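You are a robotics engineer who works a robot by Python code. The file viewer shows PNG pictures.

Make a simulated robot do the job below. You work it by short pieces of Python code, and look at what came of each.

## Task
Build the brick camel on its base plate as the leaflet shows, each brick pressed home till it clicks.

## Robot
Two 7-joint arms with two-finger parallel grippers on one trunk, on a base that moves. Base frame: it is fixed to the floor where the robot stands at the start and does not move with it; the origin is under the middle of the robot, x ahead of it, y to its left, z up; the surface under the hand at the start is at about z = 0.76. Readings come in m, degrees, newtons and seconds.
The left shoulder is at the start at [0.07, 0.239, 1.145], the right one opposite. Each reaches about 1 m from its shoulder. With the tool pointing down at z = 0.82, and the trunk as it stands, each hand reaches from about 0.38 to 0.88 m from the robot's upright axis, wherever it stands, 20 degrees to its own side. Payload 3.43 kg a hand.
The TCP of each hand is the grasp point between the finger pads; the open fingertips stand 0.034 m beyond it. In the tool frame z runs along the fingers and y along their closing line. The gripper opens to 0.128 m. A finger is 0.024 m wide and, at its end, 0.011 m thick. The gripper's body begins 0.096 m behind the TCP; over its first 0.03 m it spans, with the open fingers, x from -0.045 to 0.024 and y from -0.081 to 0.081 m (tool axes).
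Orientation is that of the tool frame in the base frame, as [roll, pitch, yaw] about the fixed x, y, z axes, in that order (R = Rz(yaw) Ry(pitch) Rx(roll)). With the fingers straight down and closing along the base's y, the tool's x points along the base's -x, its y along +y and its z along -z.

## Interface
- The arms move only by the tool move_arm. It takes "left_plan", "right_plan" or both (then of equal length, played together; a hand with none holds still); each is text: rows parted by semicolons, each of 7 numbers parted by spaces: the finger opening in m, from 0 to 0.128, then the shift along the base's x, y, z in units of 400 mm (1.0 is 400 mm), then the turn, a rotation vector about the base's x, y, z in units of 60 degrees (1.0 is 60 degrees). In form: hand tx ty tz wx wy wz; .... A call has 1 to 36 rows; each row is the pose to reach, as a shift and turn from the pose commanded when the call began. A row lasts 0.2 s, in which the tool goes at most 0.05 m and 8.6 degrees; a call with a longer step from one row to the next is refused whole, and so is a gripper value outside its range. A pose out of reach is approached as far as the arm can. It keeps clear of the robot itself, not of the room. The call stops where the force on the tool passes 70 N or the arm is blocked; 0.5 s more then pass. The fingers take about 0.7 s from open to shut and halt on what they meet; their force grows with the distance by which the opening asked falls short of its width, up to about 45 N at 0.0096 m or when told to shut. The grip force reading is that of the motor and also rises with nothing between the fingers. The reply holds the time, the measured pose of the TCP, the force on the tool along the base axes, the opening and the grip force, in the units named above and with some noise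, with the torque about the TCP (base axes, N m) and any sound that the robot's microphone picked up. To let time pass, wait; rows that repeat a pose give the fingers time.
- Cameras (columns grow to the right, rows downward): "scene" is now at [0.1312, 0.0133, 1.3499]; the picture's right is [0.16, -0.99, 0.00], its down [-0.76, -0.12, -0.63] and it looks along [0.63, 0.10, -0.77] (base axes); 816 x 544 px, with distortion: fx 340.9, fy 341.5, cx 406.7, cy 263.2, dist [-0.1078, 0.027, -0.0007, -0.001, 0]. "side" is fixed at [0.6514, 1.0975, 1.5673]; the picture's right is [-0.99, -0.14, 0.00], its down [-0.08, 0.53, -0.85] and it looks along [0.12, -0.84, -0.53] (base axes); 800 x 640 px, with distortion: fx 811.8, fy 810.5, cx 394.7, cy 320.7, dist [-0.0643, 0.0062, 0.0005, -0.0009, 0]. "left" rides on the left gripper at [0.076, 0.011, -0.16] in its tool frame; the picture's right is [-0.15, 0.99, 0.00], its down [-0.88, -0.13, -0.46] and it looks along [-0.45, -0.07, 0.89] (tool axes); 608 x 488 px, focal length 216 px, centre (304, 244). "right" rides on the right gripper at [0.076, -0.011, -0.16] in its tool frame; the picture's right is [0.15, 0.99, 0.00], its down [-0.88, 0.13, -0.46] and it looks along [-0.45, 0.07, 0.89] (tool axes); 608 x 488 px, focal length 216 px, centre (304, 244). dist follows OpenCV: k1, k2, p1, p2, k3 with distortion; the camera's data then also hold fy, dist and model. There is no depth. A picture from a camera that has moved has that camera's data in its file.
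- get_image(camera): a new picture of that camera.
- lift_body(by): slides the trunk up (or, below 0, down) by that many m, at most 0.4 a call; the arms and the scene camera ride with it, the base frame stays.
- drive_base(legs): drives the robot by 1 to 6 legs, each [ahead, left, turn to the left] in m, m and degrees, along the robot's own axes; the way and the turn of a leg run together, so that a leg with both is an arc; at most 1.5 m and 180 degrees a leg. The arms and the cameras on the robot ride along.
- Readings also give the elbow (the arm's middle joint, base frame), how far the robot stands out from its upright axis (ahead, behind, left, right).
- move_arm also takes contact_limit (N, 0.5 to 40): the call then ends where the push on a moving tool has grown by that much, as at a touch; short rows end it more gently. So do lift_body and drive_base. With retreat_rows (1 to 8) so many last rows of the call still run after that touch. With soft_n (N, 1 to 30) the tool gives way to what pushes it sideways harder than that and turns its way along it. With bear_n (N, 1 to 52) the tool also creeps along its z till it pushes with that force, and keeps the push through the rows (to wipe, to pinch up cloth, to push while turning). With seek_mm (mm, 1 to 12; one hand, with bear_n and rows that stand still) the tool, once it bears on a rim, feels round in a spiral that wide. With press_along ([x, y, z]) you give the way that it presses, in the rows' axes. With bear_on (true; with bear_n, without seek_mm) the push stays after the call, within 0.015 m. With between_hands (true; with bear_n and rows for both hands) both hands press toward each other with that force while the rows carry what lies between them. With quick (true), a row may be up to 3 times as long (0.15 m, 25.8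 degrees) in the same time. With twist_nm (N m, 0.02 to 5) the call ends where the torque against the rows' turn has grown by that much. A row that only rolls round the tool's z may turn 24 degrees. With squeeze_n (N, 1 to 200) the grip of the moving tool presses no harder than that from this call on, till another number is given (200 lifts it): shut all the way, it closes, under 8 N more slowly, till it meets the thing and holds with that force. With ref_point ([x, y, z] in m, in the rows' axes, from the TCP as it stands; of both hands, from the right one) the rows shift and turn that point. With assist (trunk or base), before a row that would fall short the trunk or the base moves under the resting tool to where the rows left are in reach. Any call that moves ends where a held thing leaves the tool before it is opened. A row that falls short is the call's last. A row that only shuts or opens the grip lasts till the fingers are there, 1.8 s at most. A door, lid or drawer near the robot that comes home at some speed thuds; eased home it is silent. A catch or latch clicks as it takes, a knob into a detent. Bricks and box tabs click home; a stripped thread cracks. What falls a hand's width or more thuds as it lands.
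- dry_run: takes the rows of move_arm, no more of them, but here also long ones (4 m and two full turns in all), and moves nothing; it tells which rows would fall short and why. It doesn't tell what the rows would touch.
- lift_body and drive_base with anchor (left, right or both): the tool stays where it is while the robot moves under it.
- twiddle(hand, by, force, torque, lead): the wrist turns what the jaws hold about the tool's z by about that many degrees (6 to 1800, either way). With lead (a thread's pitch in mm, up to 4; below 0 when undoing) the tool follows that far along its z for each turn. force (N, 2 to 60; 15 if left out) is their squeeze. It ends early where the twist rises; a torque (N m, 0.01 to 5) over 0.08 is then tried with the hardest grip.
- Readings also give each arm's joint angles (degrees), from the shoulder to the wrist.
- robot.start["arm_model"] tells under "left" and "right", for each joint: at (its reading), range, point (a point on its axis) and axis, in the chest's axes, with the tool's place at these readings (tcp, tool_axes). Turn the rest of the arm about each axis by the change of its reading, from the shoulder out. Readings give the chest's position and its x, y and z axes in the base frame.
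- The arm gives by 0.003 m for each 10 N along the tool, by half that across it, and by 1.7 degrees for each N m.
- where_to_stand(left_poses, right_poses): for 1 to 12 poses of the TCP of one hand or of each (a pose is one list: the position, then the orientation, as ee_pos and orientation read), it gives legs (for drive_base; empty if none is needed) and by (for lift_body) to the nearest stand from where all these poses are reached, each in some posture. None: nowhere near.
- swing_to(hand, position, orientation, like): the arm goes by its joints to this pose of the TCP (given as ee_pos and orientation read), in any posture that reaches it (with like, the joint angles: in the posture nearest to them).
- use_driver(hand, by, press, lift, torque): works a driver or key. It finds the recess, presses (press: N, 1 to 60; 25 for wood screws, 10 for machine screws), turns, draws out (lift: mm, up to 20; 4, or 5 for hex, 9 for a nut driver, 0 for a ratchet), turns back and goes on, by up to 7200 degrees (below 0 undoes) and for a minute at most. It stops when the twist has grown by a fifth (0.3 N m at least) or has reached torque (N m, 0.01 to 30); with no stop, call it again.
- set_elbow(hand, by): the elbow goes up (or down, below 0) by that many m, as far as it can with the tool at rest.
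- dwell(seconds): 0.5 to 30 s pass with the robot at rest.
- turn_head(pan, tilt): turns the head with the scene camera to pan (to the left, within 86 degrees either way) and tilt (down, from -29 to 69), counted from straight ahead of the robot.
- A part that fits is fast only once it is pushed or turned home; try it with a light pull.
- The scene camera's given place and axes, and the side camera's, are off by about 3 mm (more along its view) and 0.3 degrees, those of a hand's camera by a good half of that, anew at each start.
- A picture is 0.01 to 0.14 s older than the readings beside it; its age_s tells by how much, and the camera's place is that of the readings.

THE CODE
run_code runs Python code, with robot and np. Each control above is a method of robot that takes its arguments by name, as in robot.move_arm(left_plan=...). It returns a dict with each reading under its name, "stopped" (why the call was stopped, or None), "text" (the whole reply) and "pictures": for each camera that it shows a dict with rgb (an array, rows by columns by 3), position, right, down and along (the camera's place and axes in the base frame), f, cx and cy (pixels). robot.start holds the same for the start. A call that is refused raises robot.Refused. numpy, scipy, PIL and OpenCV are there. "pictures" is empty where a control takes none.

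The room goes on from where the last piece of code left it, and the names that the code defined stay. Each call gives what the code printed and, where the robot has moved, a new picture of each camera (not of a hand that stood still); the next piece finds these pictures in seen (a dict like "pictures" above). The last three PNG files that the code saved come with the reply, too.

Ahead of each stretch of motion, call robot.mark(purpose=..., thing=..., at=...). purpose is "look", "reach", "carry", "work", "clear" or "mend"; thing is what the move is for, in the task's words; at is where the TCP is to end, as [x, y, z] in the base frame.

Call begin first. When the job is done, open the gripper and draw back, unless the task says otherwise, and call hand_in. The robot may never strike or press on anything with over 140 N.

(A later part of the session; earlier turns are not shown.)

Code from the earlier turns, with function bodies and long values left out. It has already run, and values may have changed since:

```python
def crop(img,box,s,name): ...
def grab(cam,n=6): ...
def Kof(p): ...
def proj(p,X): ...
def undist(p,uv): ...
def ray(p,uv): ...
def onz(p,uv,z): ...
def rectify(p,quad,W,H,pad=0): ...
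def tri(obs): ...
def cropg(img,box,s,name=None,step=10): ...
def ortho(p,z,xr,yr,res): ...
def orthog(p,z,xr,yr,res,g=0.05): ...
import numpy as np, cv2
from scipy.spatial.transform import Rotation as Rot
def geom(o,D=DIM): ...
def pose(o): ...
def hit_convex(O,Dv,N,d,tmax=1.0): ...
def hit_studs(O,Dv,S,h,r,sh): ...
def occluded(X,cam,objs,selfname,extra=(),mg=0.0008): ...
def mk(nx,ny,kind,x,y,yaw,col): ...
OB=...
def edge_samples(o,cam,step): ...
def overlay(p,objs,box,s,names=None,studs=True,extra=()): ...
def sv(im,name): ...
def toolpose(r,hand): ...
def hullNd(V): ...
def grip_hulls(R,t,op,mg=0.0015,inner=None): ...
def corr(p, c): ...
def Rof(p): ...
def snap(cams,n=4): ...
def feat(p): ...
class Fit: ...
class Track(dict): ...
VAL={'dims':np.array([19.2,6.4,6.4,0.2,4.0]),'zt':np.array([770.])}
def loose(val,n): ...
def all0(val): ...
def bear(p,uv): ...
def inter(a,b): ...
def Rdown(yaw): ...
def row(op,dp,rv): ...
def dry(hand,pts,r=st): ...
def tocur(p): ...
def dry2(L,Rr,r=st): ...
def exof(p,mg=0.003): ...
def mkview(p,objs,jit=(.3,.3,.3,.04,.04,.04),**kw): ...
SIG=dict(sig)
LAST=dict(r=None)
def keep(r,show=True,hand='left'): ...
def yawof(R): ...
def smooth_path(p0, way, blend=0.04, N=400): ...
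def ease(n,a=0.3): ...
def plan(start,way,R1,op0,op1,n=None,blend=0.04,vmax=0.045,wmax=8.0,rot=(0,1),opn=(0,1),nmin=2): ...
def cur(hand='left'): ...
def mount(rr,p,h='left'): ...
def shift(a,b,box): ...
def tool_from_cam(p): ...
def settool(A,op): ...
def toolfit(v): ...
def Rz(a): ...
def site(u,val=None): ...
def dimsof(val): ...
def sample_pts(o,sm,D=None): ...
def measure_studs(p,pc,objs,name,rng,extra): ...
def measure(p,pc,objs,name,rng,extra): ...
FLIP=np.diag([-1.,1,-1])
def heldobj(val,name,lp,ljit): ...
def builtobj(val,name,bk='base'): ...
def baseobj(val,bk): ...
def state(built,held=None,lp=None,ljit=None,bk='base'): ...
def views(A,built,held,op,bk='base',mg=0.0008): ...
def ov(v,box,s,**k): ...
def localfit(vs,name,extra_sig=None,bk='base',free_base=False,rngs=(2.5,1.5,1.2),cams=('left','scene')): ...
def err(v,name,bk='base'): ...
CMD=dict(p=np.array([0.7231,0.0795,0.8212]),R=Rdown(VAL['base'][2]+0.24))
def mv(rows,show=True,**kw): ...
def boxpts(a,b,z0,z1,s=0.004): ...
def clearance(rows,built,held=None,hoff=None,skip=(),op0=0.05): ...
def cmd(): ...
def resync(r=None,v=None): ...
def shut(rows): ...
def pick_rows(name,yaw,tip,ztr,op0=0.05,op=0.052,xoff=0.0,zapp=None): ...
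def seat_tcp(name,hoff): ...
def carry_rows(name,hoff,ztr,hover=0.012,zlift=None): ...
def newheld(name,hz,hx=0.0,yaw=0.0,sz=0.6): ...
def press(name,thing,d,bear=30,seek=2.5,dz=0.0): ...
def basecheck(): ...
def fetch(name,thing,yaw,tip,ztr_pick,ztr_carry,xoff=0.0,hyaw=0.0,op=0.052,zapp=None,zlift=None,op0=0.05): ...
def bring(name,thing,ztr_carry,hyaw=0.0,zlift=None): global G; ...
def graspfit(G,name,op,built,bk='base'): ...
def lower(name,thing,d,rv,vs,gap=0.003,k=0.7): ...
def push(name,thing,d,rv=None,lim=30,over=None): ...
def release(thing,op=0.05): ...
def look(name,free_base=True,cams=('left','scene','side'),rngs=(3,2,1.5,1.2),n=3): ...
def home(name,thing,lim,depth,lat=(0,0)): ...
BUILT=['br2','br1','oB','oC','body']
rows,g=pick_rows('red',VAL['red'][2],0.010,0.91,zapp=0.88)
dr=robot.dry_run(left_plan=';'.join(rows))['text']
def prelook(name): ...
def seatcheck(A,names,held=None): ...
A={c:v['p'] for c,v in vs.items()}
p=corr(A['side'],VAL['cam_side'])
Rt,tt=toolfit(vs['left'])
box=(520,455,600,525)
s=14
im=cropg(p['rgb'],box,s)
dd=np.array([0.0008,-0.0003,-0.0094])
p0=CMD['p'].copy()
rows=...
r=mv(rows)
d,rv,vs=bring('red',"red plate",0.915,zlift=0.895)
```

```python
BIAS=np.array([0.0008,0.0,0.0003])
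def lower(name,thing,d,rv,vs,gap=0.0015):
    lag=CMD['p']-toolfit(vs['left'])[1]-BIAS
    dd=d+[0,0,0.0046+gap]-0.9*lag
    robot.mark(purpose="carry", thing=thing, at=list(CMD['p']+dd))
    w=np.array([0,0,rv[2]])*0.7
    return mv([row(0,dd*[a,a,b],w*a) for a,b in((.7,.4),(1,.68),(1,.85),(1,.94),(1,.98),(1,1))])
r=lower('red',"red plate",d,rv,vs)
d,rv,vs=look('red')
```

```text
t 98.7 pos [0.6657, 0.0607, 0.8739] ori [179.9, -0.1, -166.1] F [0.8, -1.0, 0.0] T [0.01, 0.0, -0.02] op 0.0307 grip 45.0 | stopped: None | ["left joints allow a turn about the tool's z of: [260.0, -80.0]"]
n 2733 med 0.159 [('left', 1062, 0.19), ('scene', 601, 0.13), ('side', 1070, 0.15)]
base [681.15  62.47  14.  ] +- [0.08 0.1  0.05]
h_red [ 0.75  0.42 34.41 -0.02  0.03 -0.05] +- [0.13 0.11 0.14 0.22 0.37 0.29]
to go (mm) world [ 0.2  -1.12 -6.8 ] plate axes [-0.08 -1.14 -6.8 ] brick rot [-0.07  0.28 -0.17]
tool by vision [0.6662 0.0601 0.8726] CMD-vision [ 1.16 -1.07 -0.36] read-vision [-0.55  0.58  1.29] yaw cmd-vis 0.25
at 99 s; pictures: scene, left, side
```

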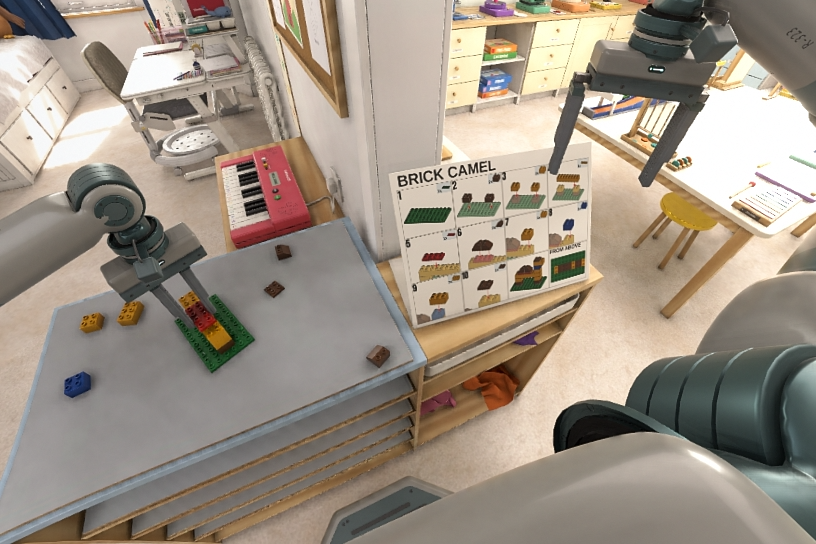

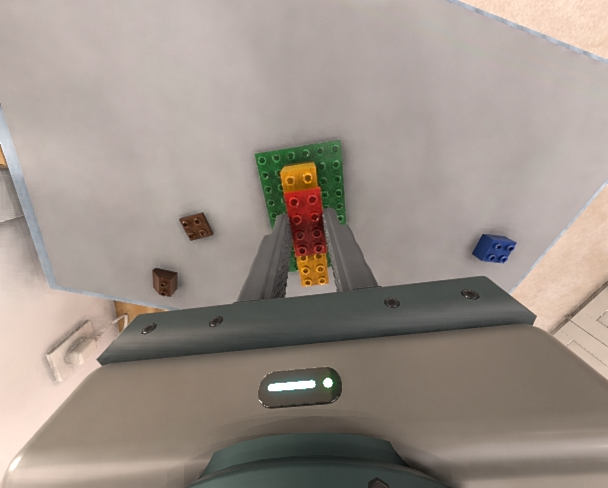

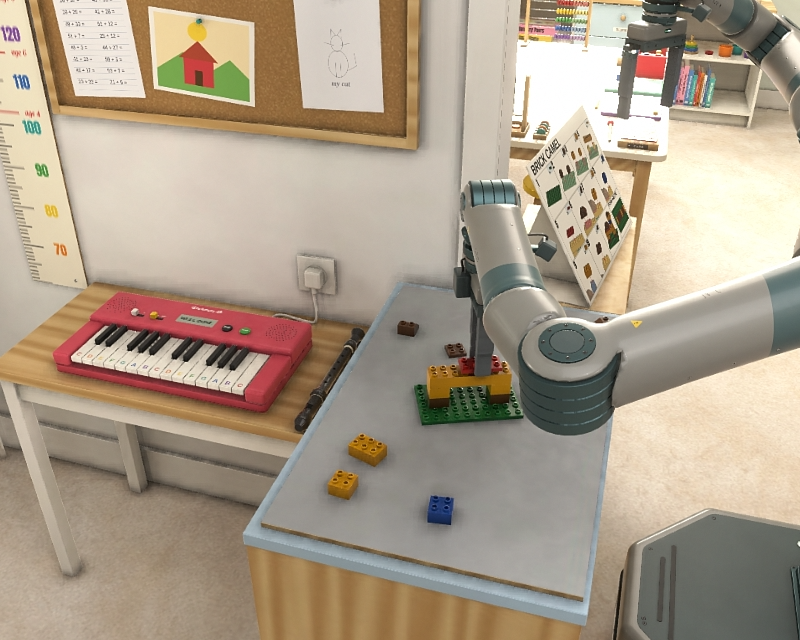

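```python
def touch(name,thing,d,rv,vs,k=0.5,into=0.002):
    lag=CMD['p']-toolfit(vs['left'])[1]-BIAS
    lat=(d-k*lag)[:2]; z1=d[2]+0.0045-lag[2]*k
    robot.mark(purpose="work", thing=thing, at=list(cur()[1]+d))
    w=np.array([0,0,rv[2]])*0.5
    r=mv([row(0,[lat[0],lat[1],z],w) for z in (z1*0.2,z1*0.55,z1*0.9,z1-into*0.3,z1-into*0.7,z1-into)])
    return look(name)
d,rv,vs=touch('red',"red plate",d,rv,vs)
```

```text
t 100.2 pos [0.6666, 0.0573, 0.8706] ori [179.8, -0.1, -166.0] F [-1.3, 1.6, 4.9] T [0.05, 0.0, 0.04] op 0.0307 grip 44.6 | stopped: None | ["left joints allow a turn about the tool's z of: [260.0, -80.0]"]
n 2785 med 0.157 [('left', 1077, 0.18), ('scene', 645, 0.14), ('side', 1063, 0.15)]
base [680.74  62.5   13.89] +- [0.08 0.09 0.05]
h_red [ 0.68  0.47 34.42  0.03 -0.11 -0.03] +- [0.13 0.1  0.14 0.21 0.38 0.29]
to go (mm) world [-0.24  0.13 -3.27] plate axes [-0.2   0.18 -3.27] brick rot [-0.01  0.09  0.04]
tool by vision [0.6662 0.0588 0.8691] CMD-vision [ 1.23 -0.38 -0.81] read-vision [ 0.41 -1.54  1.51] yaw cmd-vis 0.28
at 100 s; pictures: scene, left, side
```

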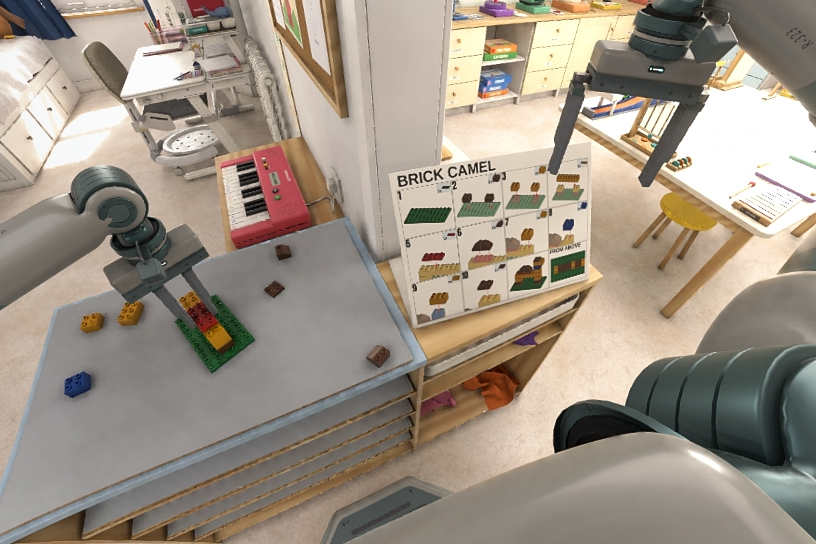

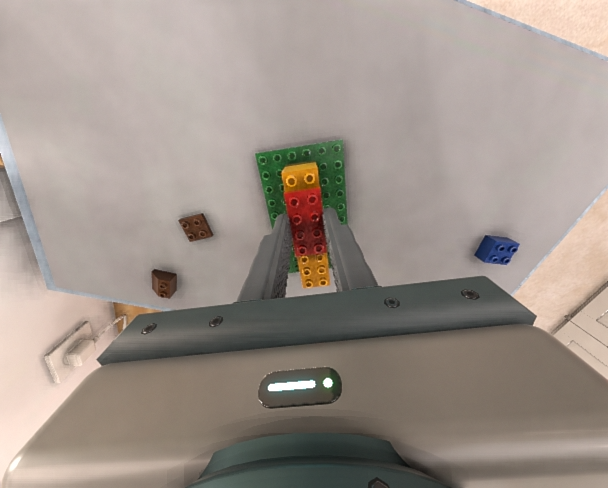

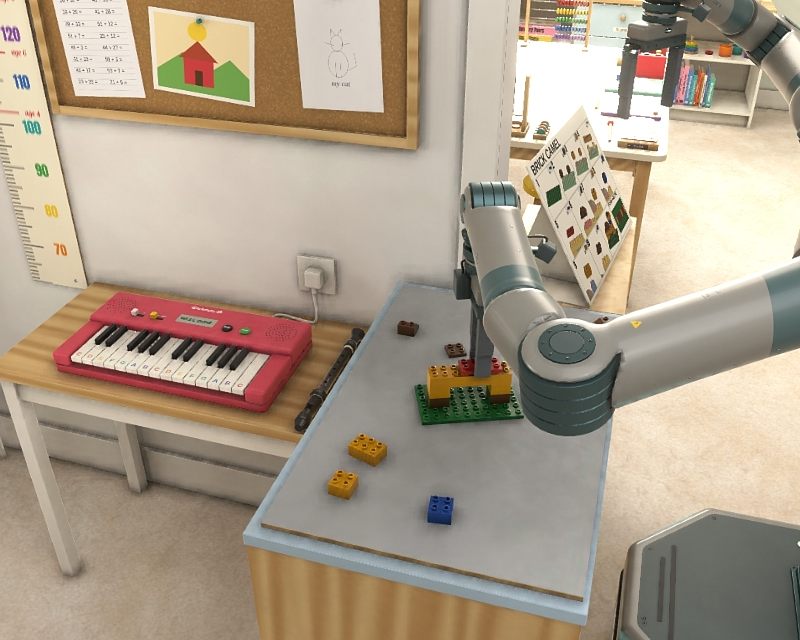

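```python
r,d,rv,vs=home('red',"red plate",36,0.024,lat=(-0.0003,0.0002))
crop(vs['side']['p']['rgb'],(405,340,535,435),10,'b.png')
```

```text
t 103.0 pos [0.6681, 0.0579, 0.866] ori [179.8, 0.0, -166.1] F [-0.6, 0.5, 4.6] T [0.09, -0.03, 0.04] op 0.0307 grip 45.5 | stopped: stopped in row 12 (left hand): the force on the tool changed by as much as was asked; the commanded pose now lies on the row's line, as far along as the tool got | ["left joints allow a turn about the tool's z of: [260.0, -80.0]", 'heard: click', "stopped in row 12 (left hand): the force on the tool changed by as much as was asked; the commanded pose now lies on the row's line, as far along as the tool got"]
n 2751 med 0.166 [('left', 1048, 0.18), ('scene', 640, 0.13), ('side', 1063, 0.17)]
base [682.19  61.84  13.88] +- [0.08 0.09 0.05]
h_red [ 0.71  0.43 34.38 -0.05 -0.04 -0.01] +- [0.14 0.1  0.14 0.21 0.38 0.29]
to go (mm) world [-0.21  0.21  0.14] plate axes [-0.15  0.25  0.14] brick rot [ 0.05 -0.02 -0.03]
tool by vision [0.6675 0.0581 0.8656] CMD-vision [-0.11  0.36  2.64] read-vision [ 0.57 -0.2   0.36] yaw cmd-vis 0.29
at 103 s; pictures: scene, left, side, b.png
```

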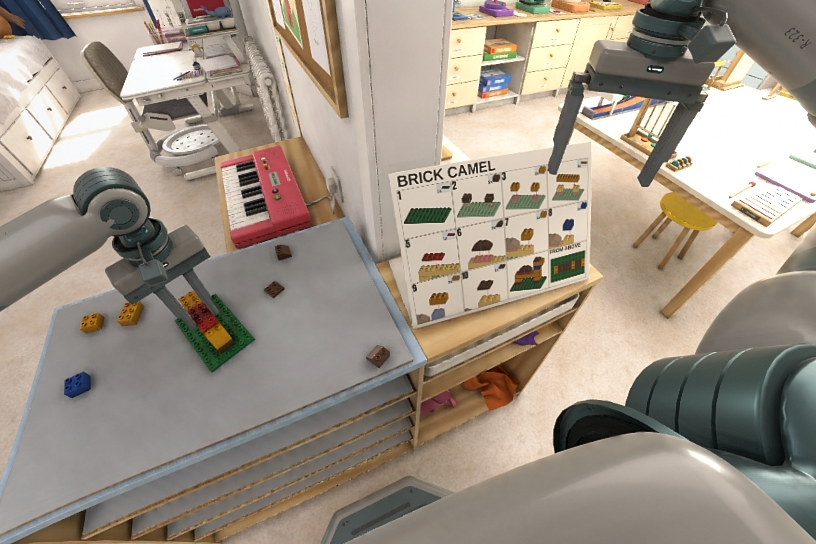

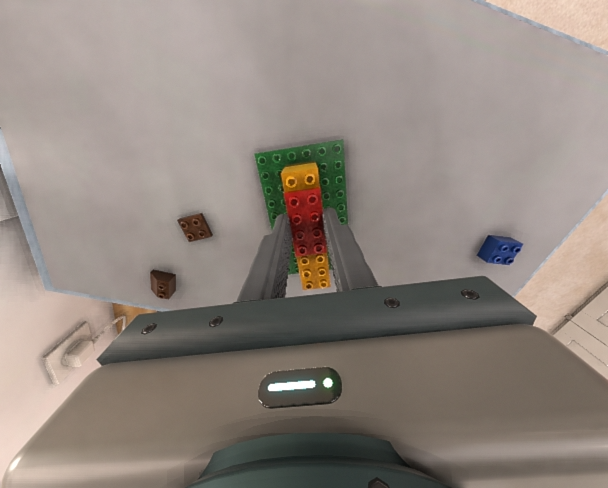

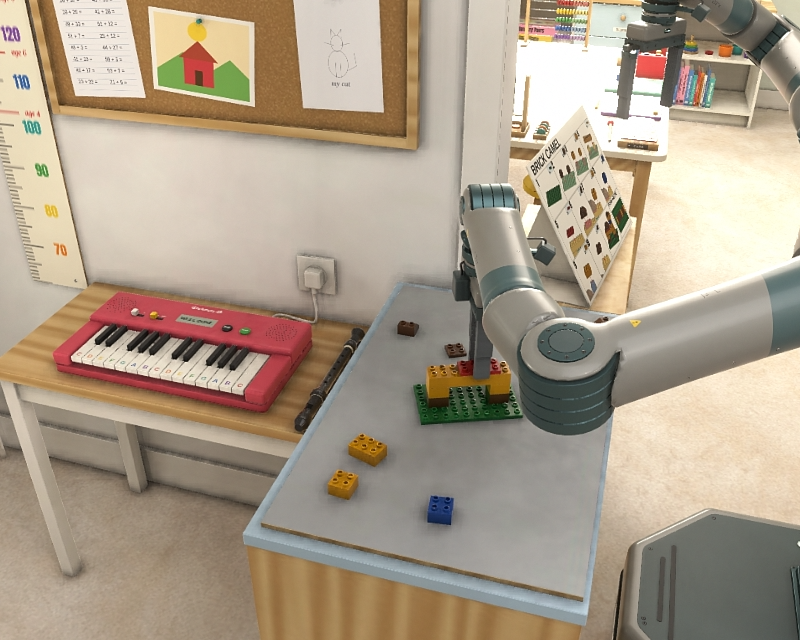

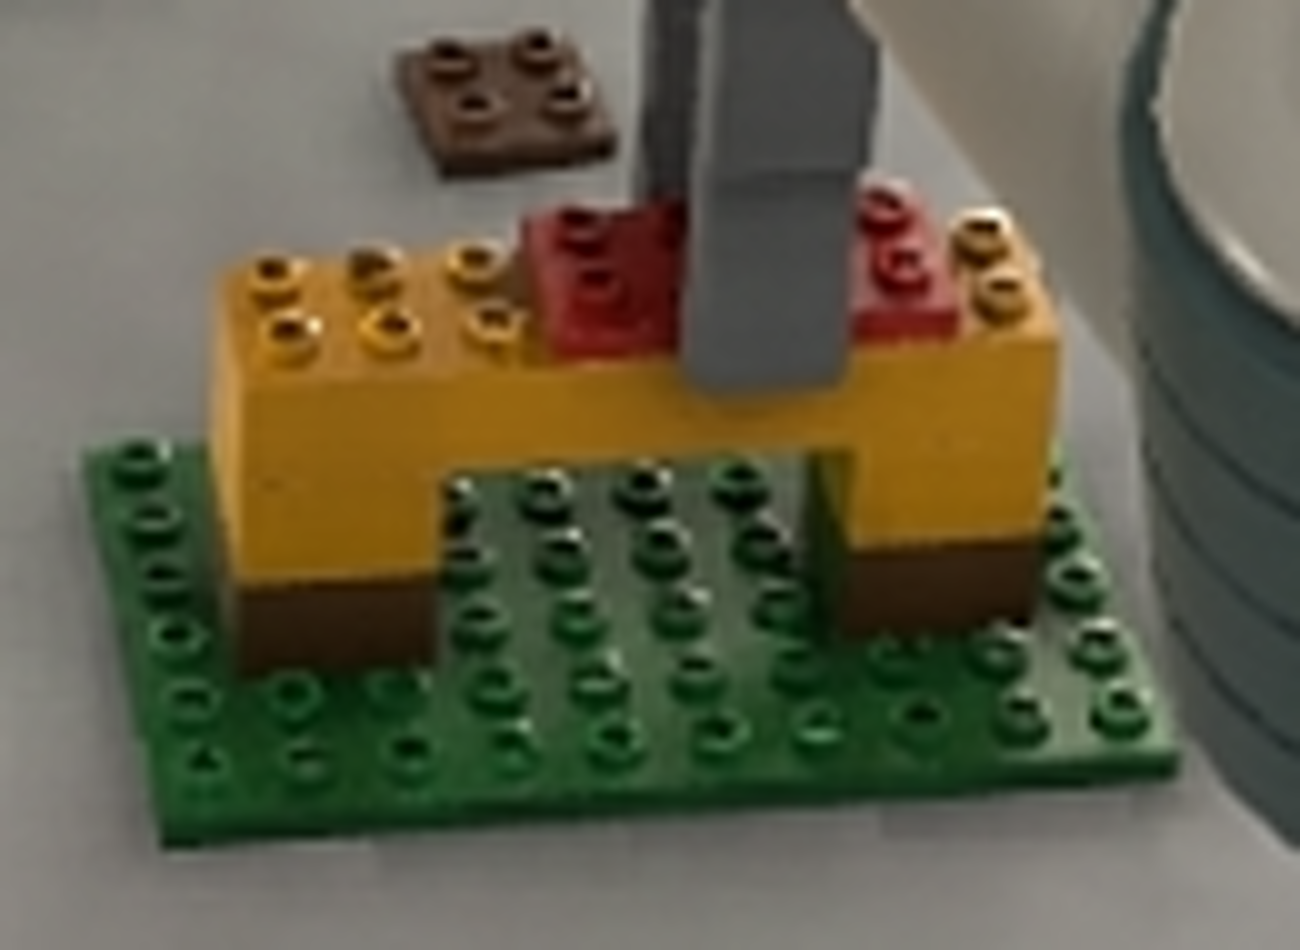

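```python
BUILT=['br2','br1','oB','oC','body','red']
release("red plate")
d,rv,vs=fetch('slB',"brown slope",VAL['slB'][2],0.0055,0.915,0.925,zapp=0.89,zlift=0.90)
sv(ov(vs['left'],(235,110,385,305),7),'a.png')
r=lower('slB',"brown slope",d,rv,vs)
d,rv,vs=look('slB')
sv(ov(vs['side'],(405,330,535,435),10),'b.png')
```

```text
t 104.0 pos [0.6672, 0.0595, 0.8669] ori [179.8, 0.0, -166.2] F [-0.1, -0.1, 0.0] T [0.01, 0.02, 0.0] op 0.0497 grip 0.3 | stopped: None | ["left joints allow a turn about the tool's z of: [260.0, -80.0]"]
15 body:8 red:8 red:20 red:34 red:35 body:41 body:62 body:96 slB:85 slB:70 slB:58 slB:30 slB:11 slB:10 slB:10
every row is in reach
t 108.3 pos [0.4516, -0.1856, 0.8085] ori [179.9, -0.1, -162.5] F [0.4, -0.8, 0.6] T [-0.02, 0.02, 0.0] op 0.0307 grip 44.3 | stopped: None | ["left joints allow a turn about the tool's z of: [310.0, -40.0]"]
aim [ 0.452  -0.1847  0.8069]
n 107 med 0.112 [('left', 107, 0.11)]
in hand [-1.86  0.49 38.94] [ 0.54 -0.17 -0.17] tool [ 0.4499 -0.185   0.8064] jit sd [0.95 0.9  0.76 0.1  0.1  0.1 ] {'slB': 107}
16 body:214 body:217 base:221 base:224 base:212 base:179 base:148 body:116 body:83 body:56 red:40 red:40 red:42 red:28 red:14 red:8
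t 112.0 pos [0.6782, 0.0639, 0.8887] ori [179.9, -0.2, -165.9] F [-0.6, 1.1, 0.0] T [0.02, 0.0, 0.0] op 0.0305 grip 43.7 | stopped: None | ["left joints allow a turn about the tool's z of: [260.0, -80.0]"]
n 2899 med 0.178 [('left', 1140, 0.22), ('scene', 605, 0.13), ('side', 1154, 0.17)]
base [681.14  62.16  13.83] +- [0.08 0.1  0.05]
h_slB [-1.67  0.83 38.48  0.31 -0.12  0.07] +- [0.16 0.14 0.15 0.33 0.39 0.28]
to go (mm) world [  1.07  -2.45 -11.43] plate axes [  0.45  -2.63 -11.43] brick rot [0.16 0.12 0.53]
tool by vision [0.6787 0.064  0.8877] CMD-vision [ 1.87 -2.52  0.58] read-vision [-0.48 -0.05  0.98] yaw cmd-vis -0.18
t 113.3 pos [0.6805, 0.0618, 0.8839] ori [179.9, -0.2, -166.4] F [0.6, -1.0, 0.2] T [0.02, 0.0, 0.01] op 0.0305 grip 44.2 | stopped: None | ["left joints allow a turn about the tool's z of: [260.0, -80.0]"]
n 2851 med 0.171 [('left', 1126, 0.19), ('scene', 601, 0.14), ('side', 1124, 0.17)]
base [681.12  62.13  13.82] +- [0.08 0.1  0.05]
h_slB [-1.81  0.58 38.49  0.05 -0.26 -0.  ] +- [0.16 0.24 0.15 0.36 0.39 0.29]
to go (mm) world [-0.31 -0.32 -5.66] plate axes [-0.38 -0.24 -5.66] brick rot [ 0.18  0.02 -0.21]
tool by vision [0.6799 0.062  0.882 ] CMD-vision [ 0.78 -0.72  0.74] read-vision [ 0.63 -0.17  1.93] yaw cmd-vis -0.06
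at 113 s; pictures: scene, left, side, a.png, b.png
```

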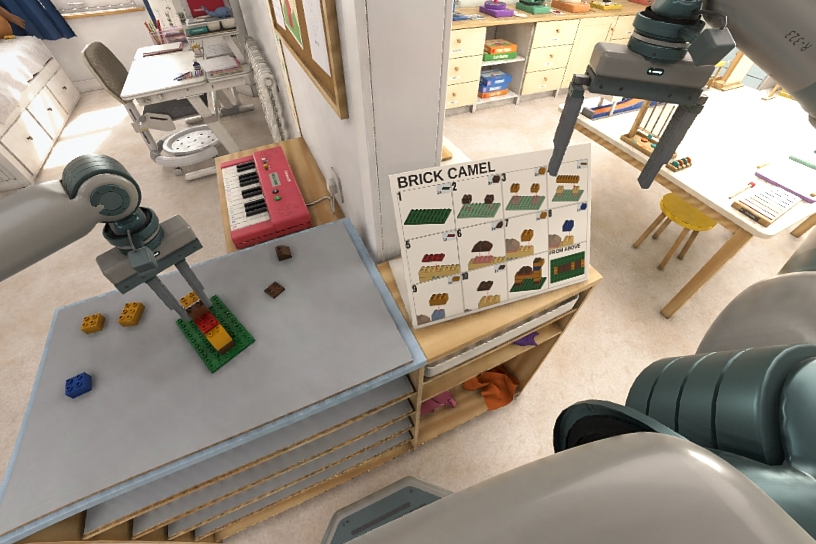

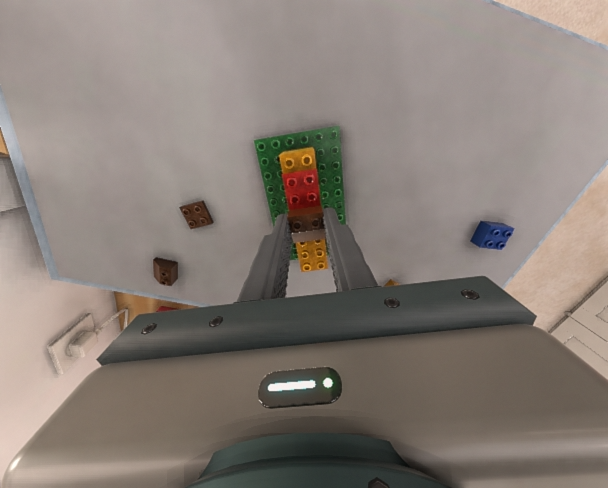

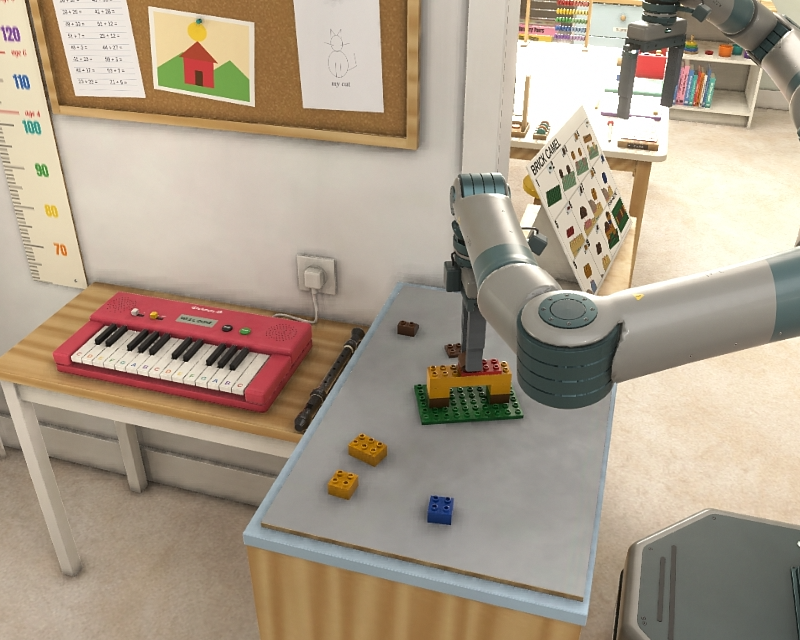

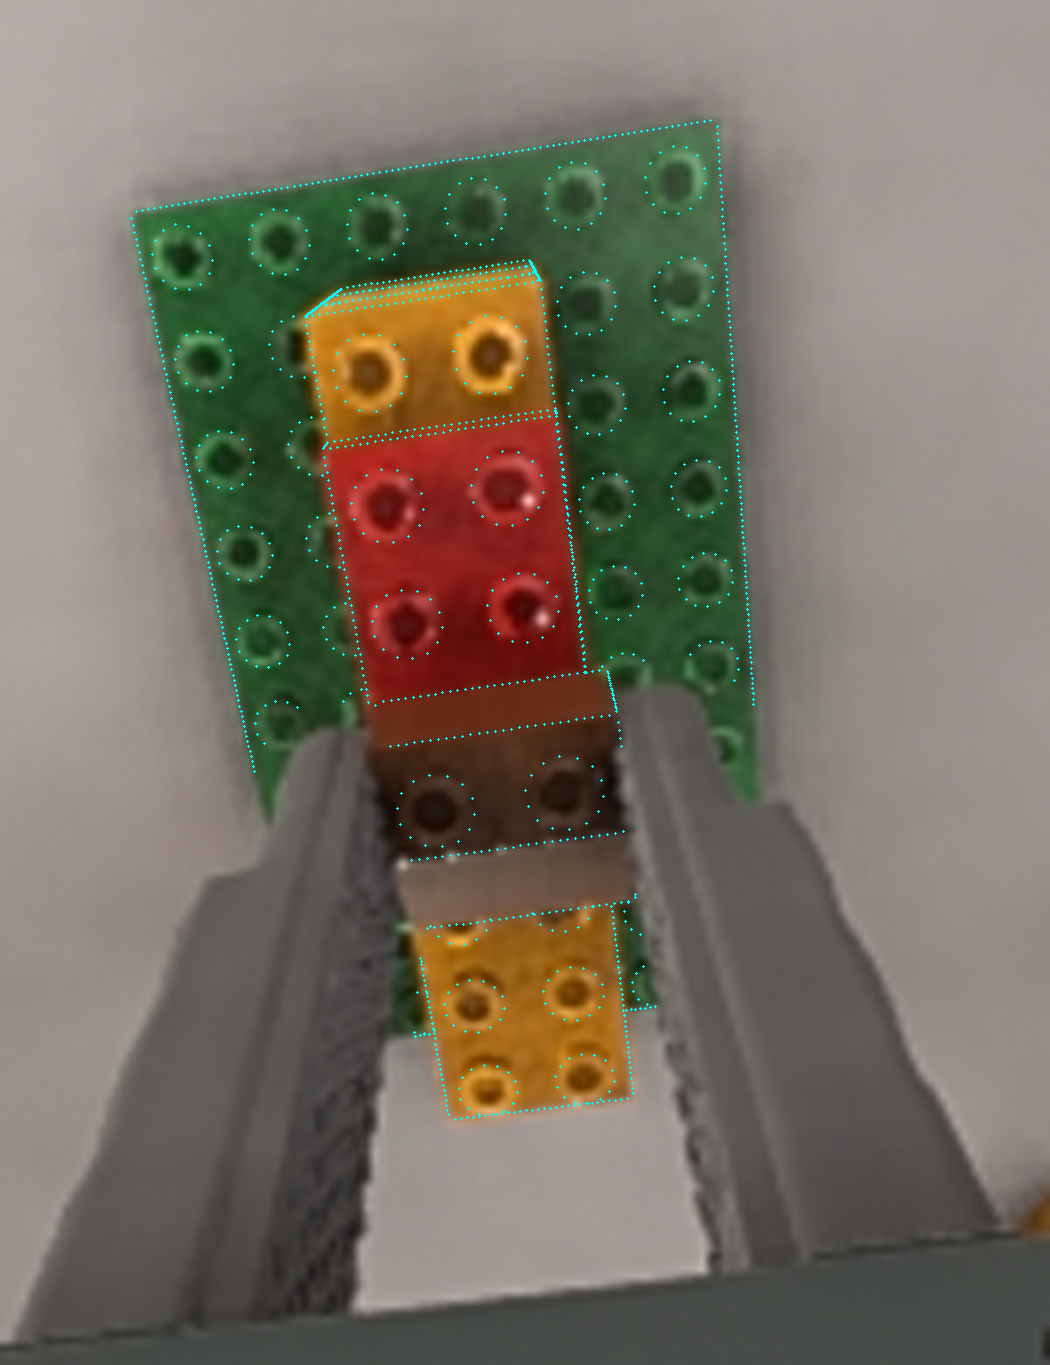

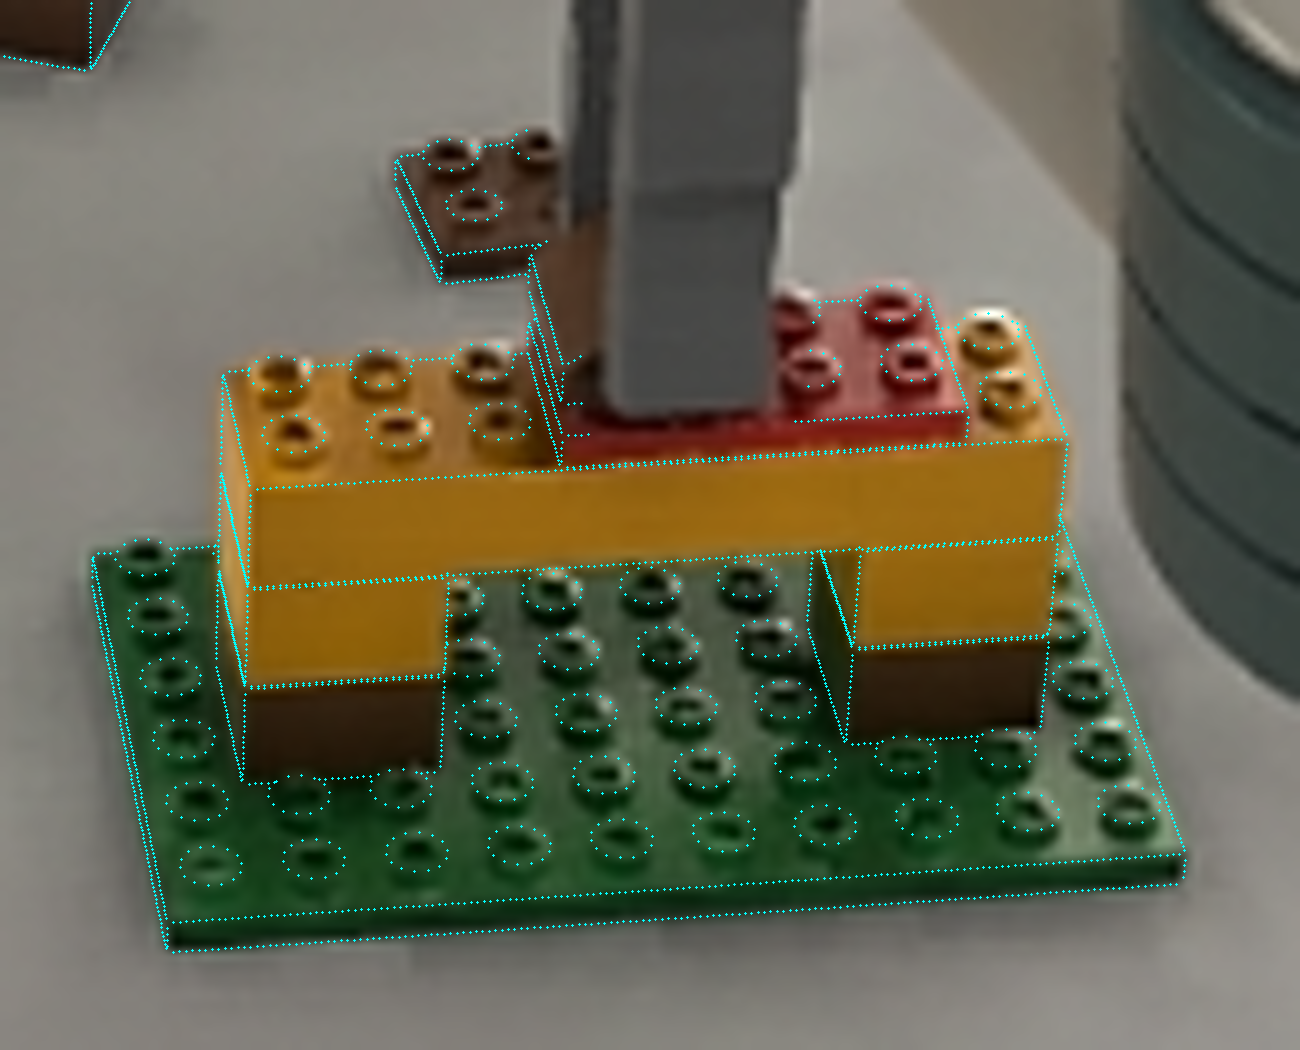

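```python
newheld('slB',39.2,-2.0,sz=0.6)
d,rv,vs=look('slB')
d,rv,vs=touch('slB',"brown slope",d,rv,vs)
```

```text
n 2854 med 0.171 [('left', 1125, 0.19), ('scene', 601, 0.14), ('side', 1128, 0.17)]
base [681.12  62.13  13.81] +- [0.08 0.1  0.05]
h_slB [-2.15  0.53 39.24  0.06 -0.29 -0.  ] +- [0.25 0.24 0.46 0.36 0.39 0.29]
to go (mm) world [-0.65 -0.36 -4.91] plate axes [-0.72 -0.19 -4.91] brick rot [ 0.18 -0.01 -0.2 ]
tool by vision [0.6799 0.062  0.882 ] CMD-vision [ 0.77 -0.72  0.74] read-vision [ 0.62 -0.18  1.92] yaw cmd-vis -0.06
t 114.8 pos [0.6787, 0.0621, 0.8814] ori [179.9, -0.1, -166.4] F [0.2, 0.7, 2.6] T [0.0, -0.08, -0.04] op 0.0305 grip 43.9 | stopped: None | ["left joints allow a turn about the tool's z of: [260.0, -80.0]"]
n 2886 med 0.174 [('left', 1142, 0.19), ('scene', 611, 0.14), ('side', 1133, 0.17)]
base [680.72  62.2   13.95] +- [0.08 0.1  0.05]
h_slB [-2.11  0.51 39.2   0.07 -0.25  0.02] +- [0.25 0.22 0.47 0.36 0.38 0.29]
to go (mm) world [-0.27  0.09 -3.51] plate axes [-0.24  0.16 -3.51] brick rot [ 0.2  -0.09 -0.34]
tool by vision [0.6791 0.0616 0.8805] CMD-vision [ 0.96 -0.35 -0.44] read-vision [-0.36  0.5   0.88] yaw cmd-vis 0.06
at 115 s; pictures: scene, side
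```

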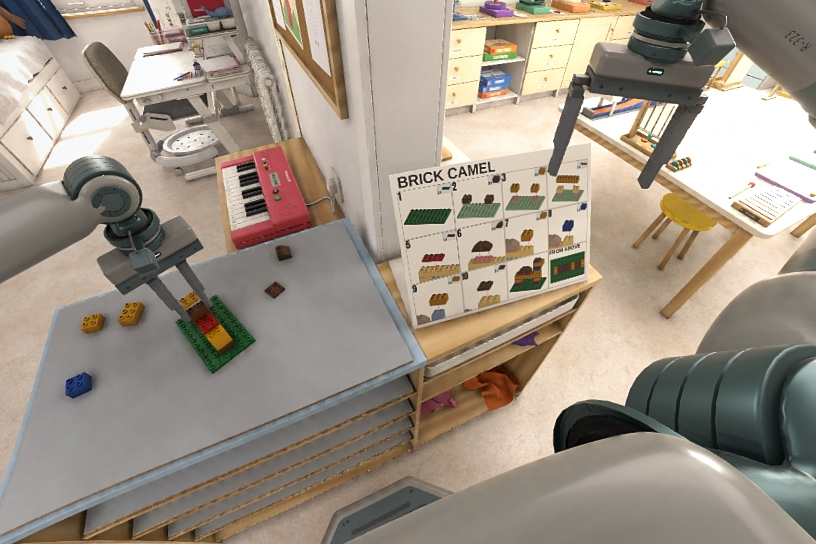

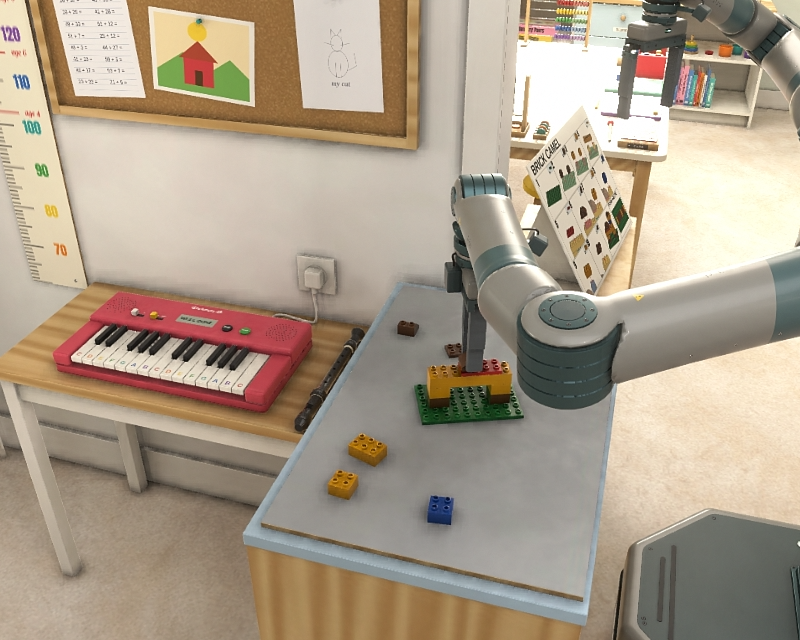

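```python
r,d,rv,vs=home('slB',"brown slope",36,0.016,lat=(-0.0003,0.0002))
crop(vs['side']['p']['rgb'],(405,335,535,435),10,'b.png')
```

```text
t 116.7 pos [0.6791, 0.0614, 0.8772] ori [179.8, 0.1, -166.5] F [0.0, 2.0, 27.6] T [0.13, 0.11, 0.0] op 0.0305 grip 44.5 | stopped: None | ["left joints allow a turn about the tool's z of: [260.0, -80.0]", 'heard: click']
n 2866 med 0.169 [('left', 1175, 0.19), ('scene', 578, 0.14), ('side', 1113, 0.16)]
base [680.68  62.18  13.93] +- [0.07 0.1  0.05]
h_slB [-2.09  0.67 39.18  0.09 -0.24  0.  ] +- [0.25 0.19 0.45 0.36 0.39 0.29]
to go (mm) world [-0.2  -0.06 -0.15] plate axes [-0.21 -0.01 -0.15] brick rot [ 0.12 -0.26 -0.29]
tool by vision [0.6789 0.0616 0.8771] CMD-vision [  0.84  -0.15 -13.05] read-vision [ 0.22 -0.2   0.06] yaw cmd-vis 0.05
at 117 s; pictures: scene, left, side, b.png
```

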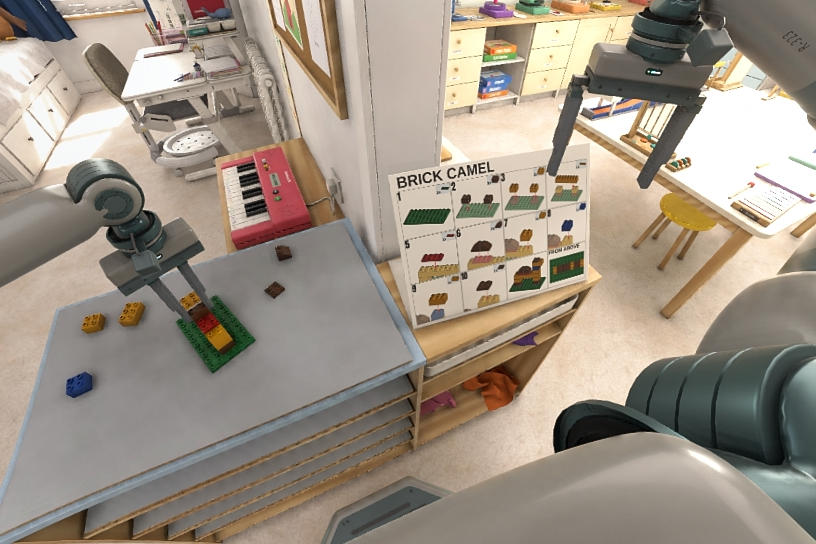

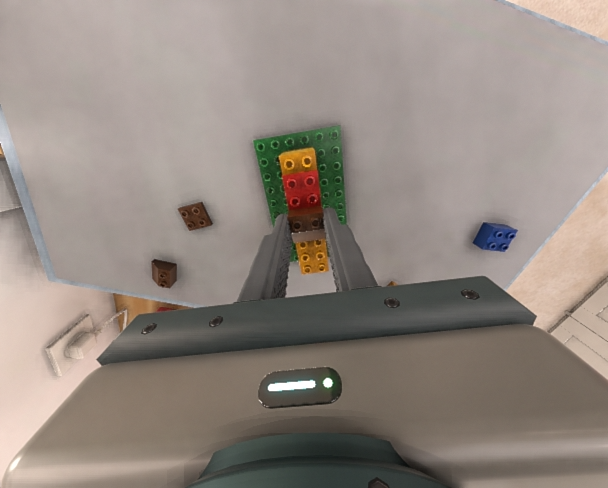

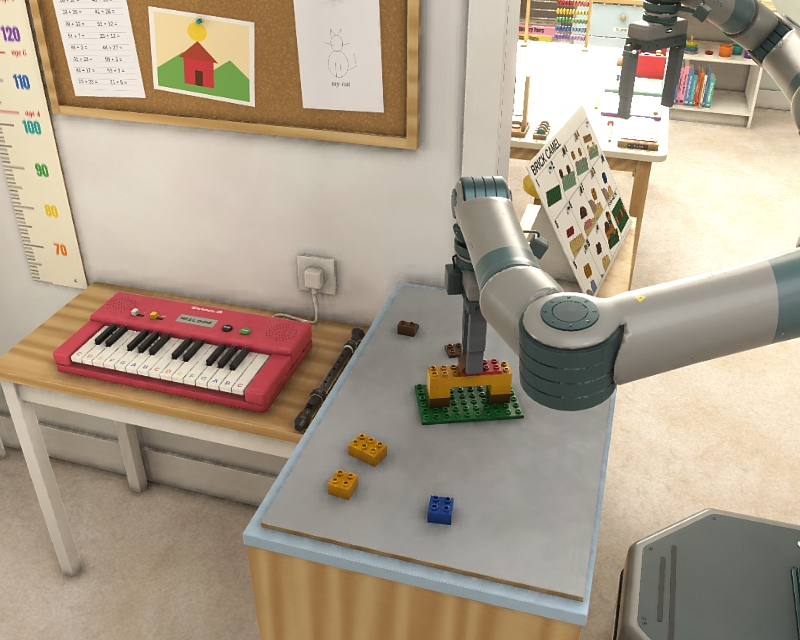

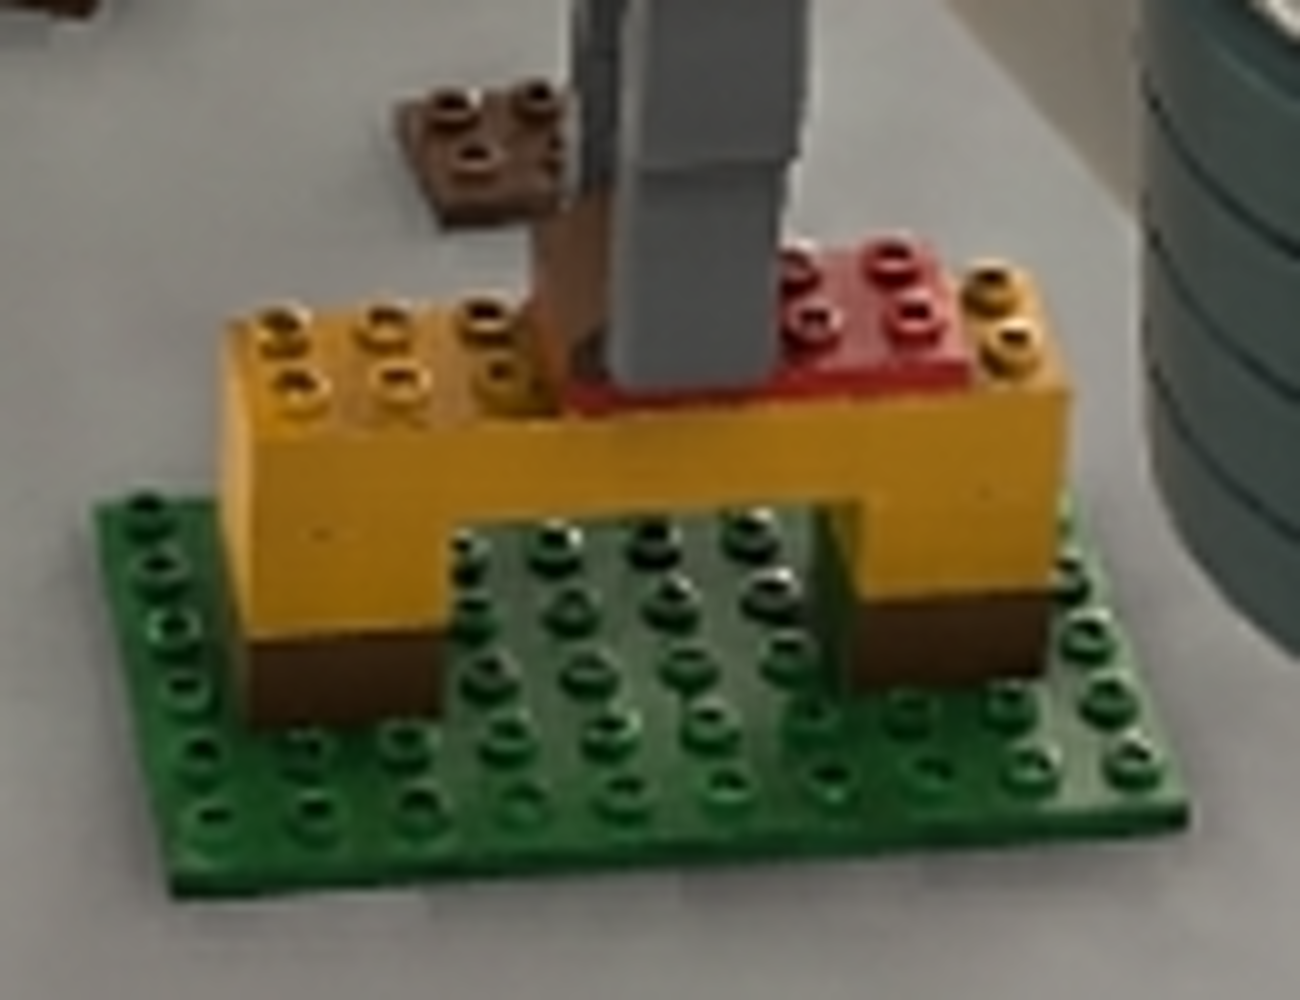

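```python
OFFS={'slA':-0.005}
def carry_rows(name,hoff,ztr,hover=0.012,zlift=None):
    h=seat_tcp(name,hoff)+[0,0,hover]+Rz(VAL['base'][2])[:,0]*OFFS.get(name,0)+BIAS*[1,1,0]; p0=CMD['p']
    way=[np.r_[p0[:2],zlift or ztr],np.r_[h[:2],ztr],h]
    return plan(cmd(),way,Rdown(VAL['base'][2]),0,0,blend=[0.035,0.025],vmax=0.04,rot=(0.12,0.75)),h
BUILT=['br2','br1','oB','oC','body','red','slB']
release("brown slope")
d,rv,vs=fetch('slA',"second brown slope",VAL['slA'][2]+180,0.0055,0.93,0.94,zapp=0.89,zlift=0.915,hyaw=180)
sv(ov(vs['left'],(235,130,385,305),7),'a.png')
sv(ov(vs['side'],(405,330,535,435),10),'b.png')
```

```text
t 117.8 pos [0.6773, 0.0617, 0.8766] ori [179.7, 0.0, -166.5] F [0.7, -0.5, 0.2] T [0.02, -0.05, -0.01] op 0.0503 grip 0.1 | stopped: None | ["left joints allow a turn about the tool's z of: [260.0, -80.0]"]
20 slB:8 slB:8 slB:8 slB:11 slB:22 slB:29 slB:25 slB:25 slB:37 slB:57 slB:80 slA:75 slA:70 slA:58 slA:39 slA:21 slA:11 slA:10 slA:10 slA:10
every row is in reach
t 123.3 pos [0.8005, -0.1356, 0.8077] ori [179.9, 0.0, -100.0] F [-0.7, -0.5, 0.5] T [0.04, 0.05, -0.02] op 0.0302 grip 44.4 | stopped: None | ["left joints allow a turn about the tool's z of: [310.0, -30.0]"]
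aim [ 0.8012 -0.1352  0.8069]
n 229 med 0.208 [('left', 229, 0.21)]
in hand [ 0.32  0.86 39.58] [-179.78    0.01   -0.05] tool [ 0.8018 -0.1348  0.807 ] jit sd [0.47 0.39 0.64 0.09 0.09 0.1 ] {'slA': 81, 'cap': 148}
19 cap:51 cap:54 cap:56 cap:60 cap:71 cap:88 cap:104 cap:105 cap:105 slB:83 slB:62 slB:46 slB:38 slB:36 slB:32 slB:16 slB:5 slB:4 slB:4
t 127.6 pos [0.6431, 0.0538, 0.8906] ori [179.9, -0.1, -166.1] F [0.3, 0.0, 0.4] T [0.02, -0.01, 0.02] op 0.0302 grip 45.0 | stopped: None | ["left joints allow a turn about the tool's z of: [270.0, -70.0]"]
n 2595 med 0.177 [('left', 860, 0.22), ('scene', 500, 0.13), ('side', 1235, 0.16)]
base [680.64  62.15  13.98] +- [0.09 0.11 0.06]
h_slA [  0.64   0.62  39.11 179.98   0.13  -0.01] +- [0.16 0.17 0.14 0.35 0.46 0.29]
to go (mm) world [  6.46   0.66 -12.12] plate axes [  6.43  -0.92 -12.12] brick rot [-0.14 -0.25 -0.19]
tool by vision [0.6439 0.0538 0.889 ] CMD-vision [ 2.18 -0.43 -0.1 ] read-vision [-0.76 -0.02  1.56] yaw cmd-vis 0.12
at 128 s; pictures: scene, left, side, a.png, b.png
```

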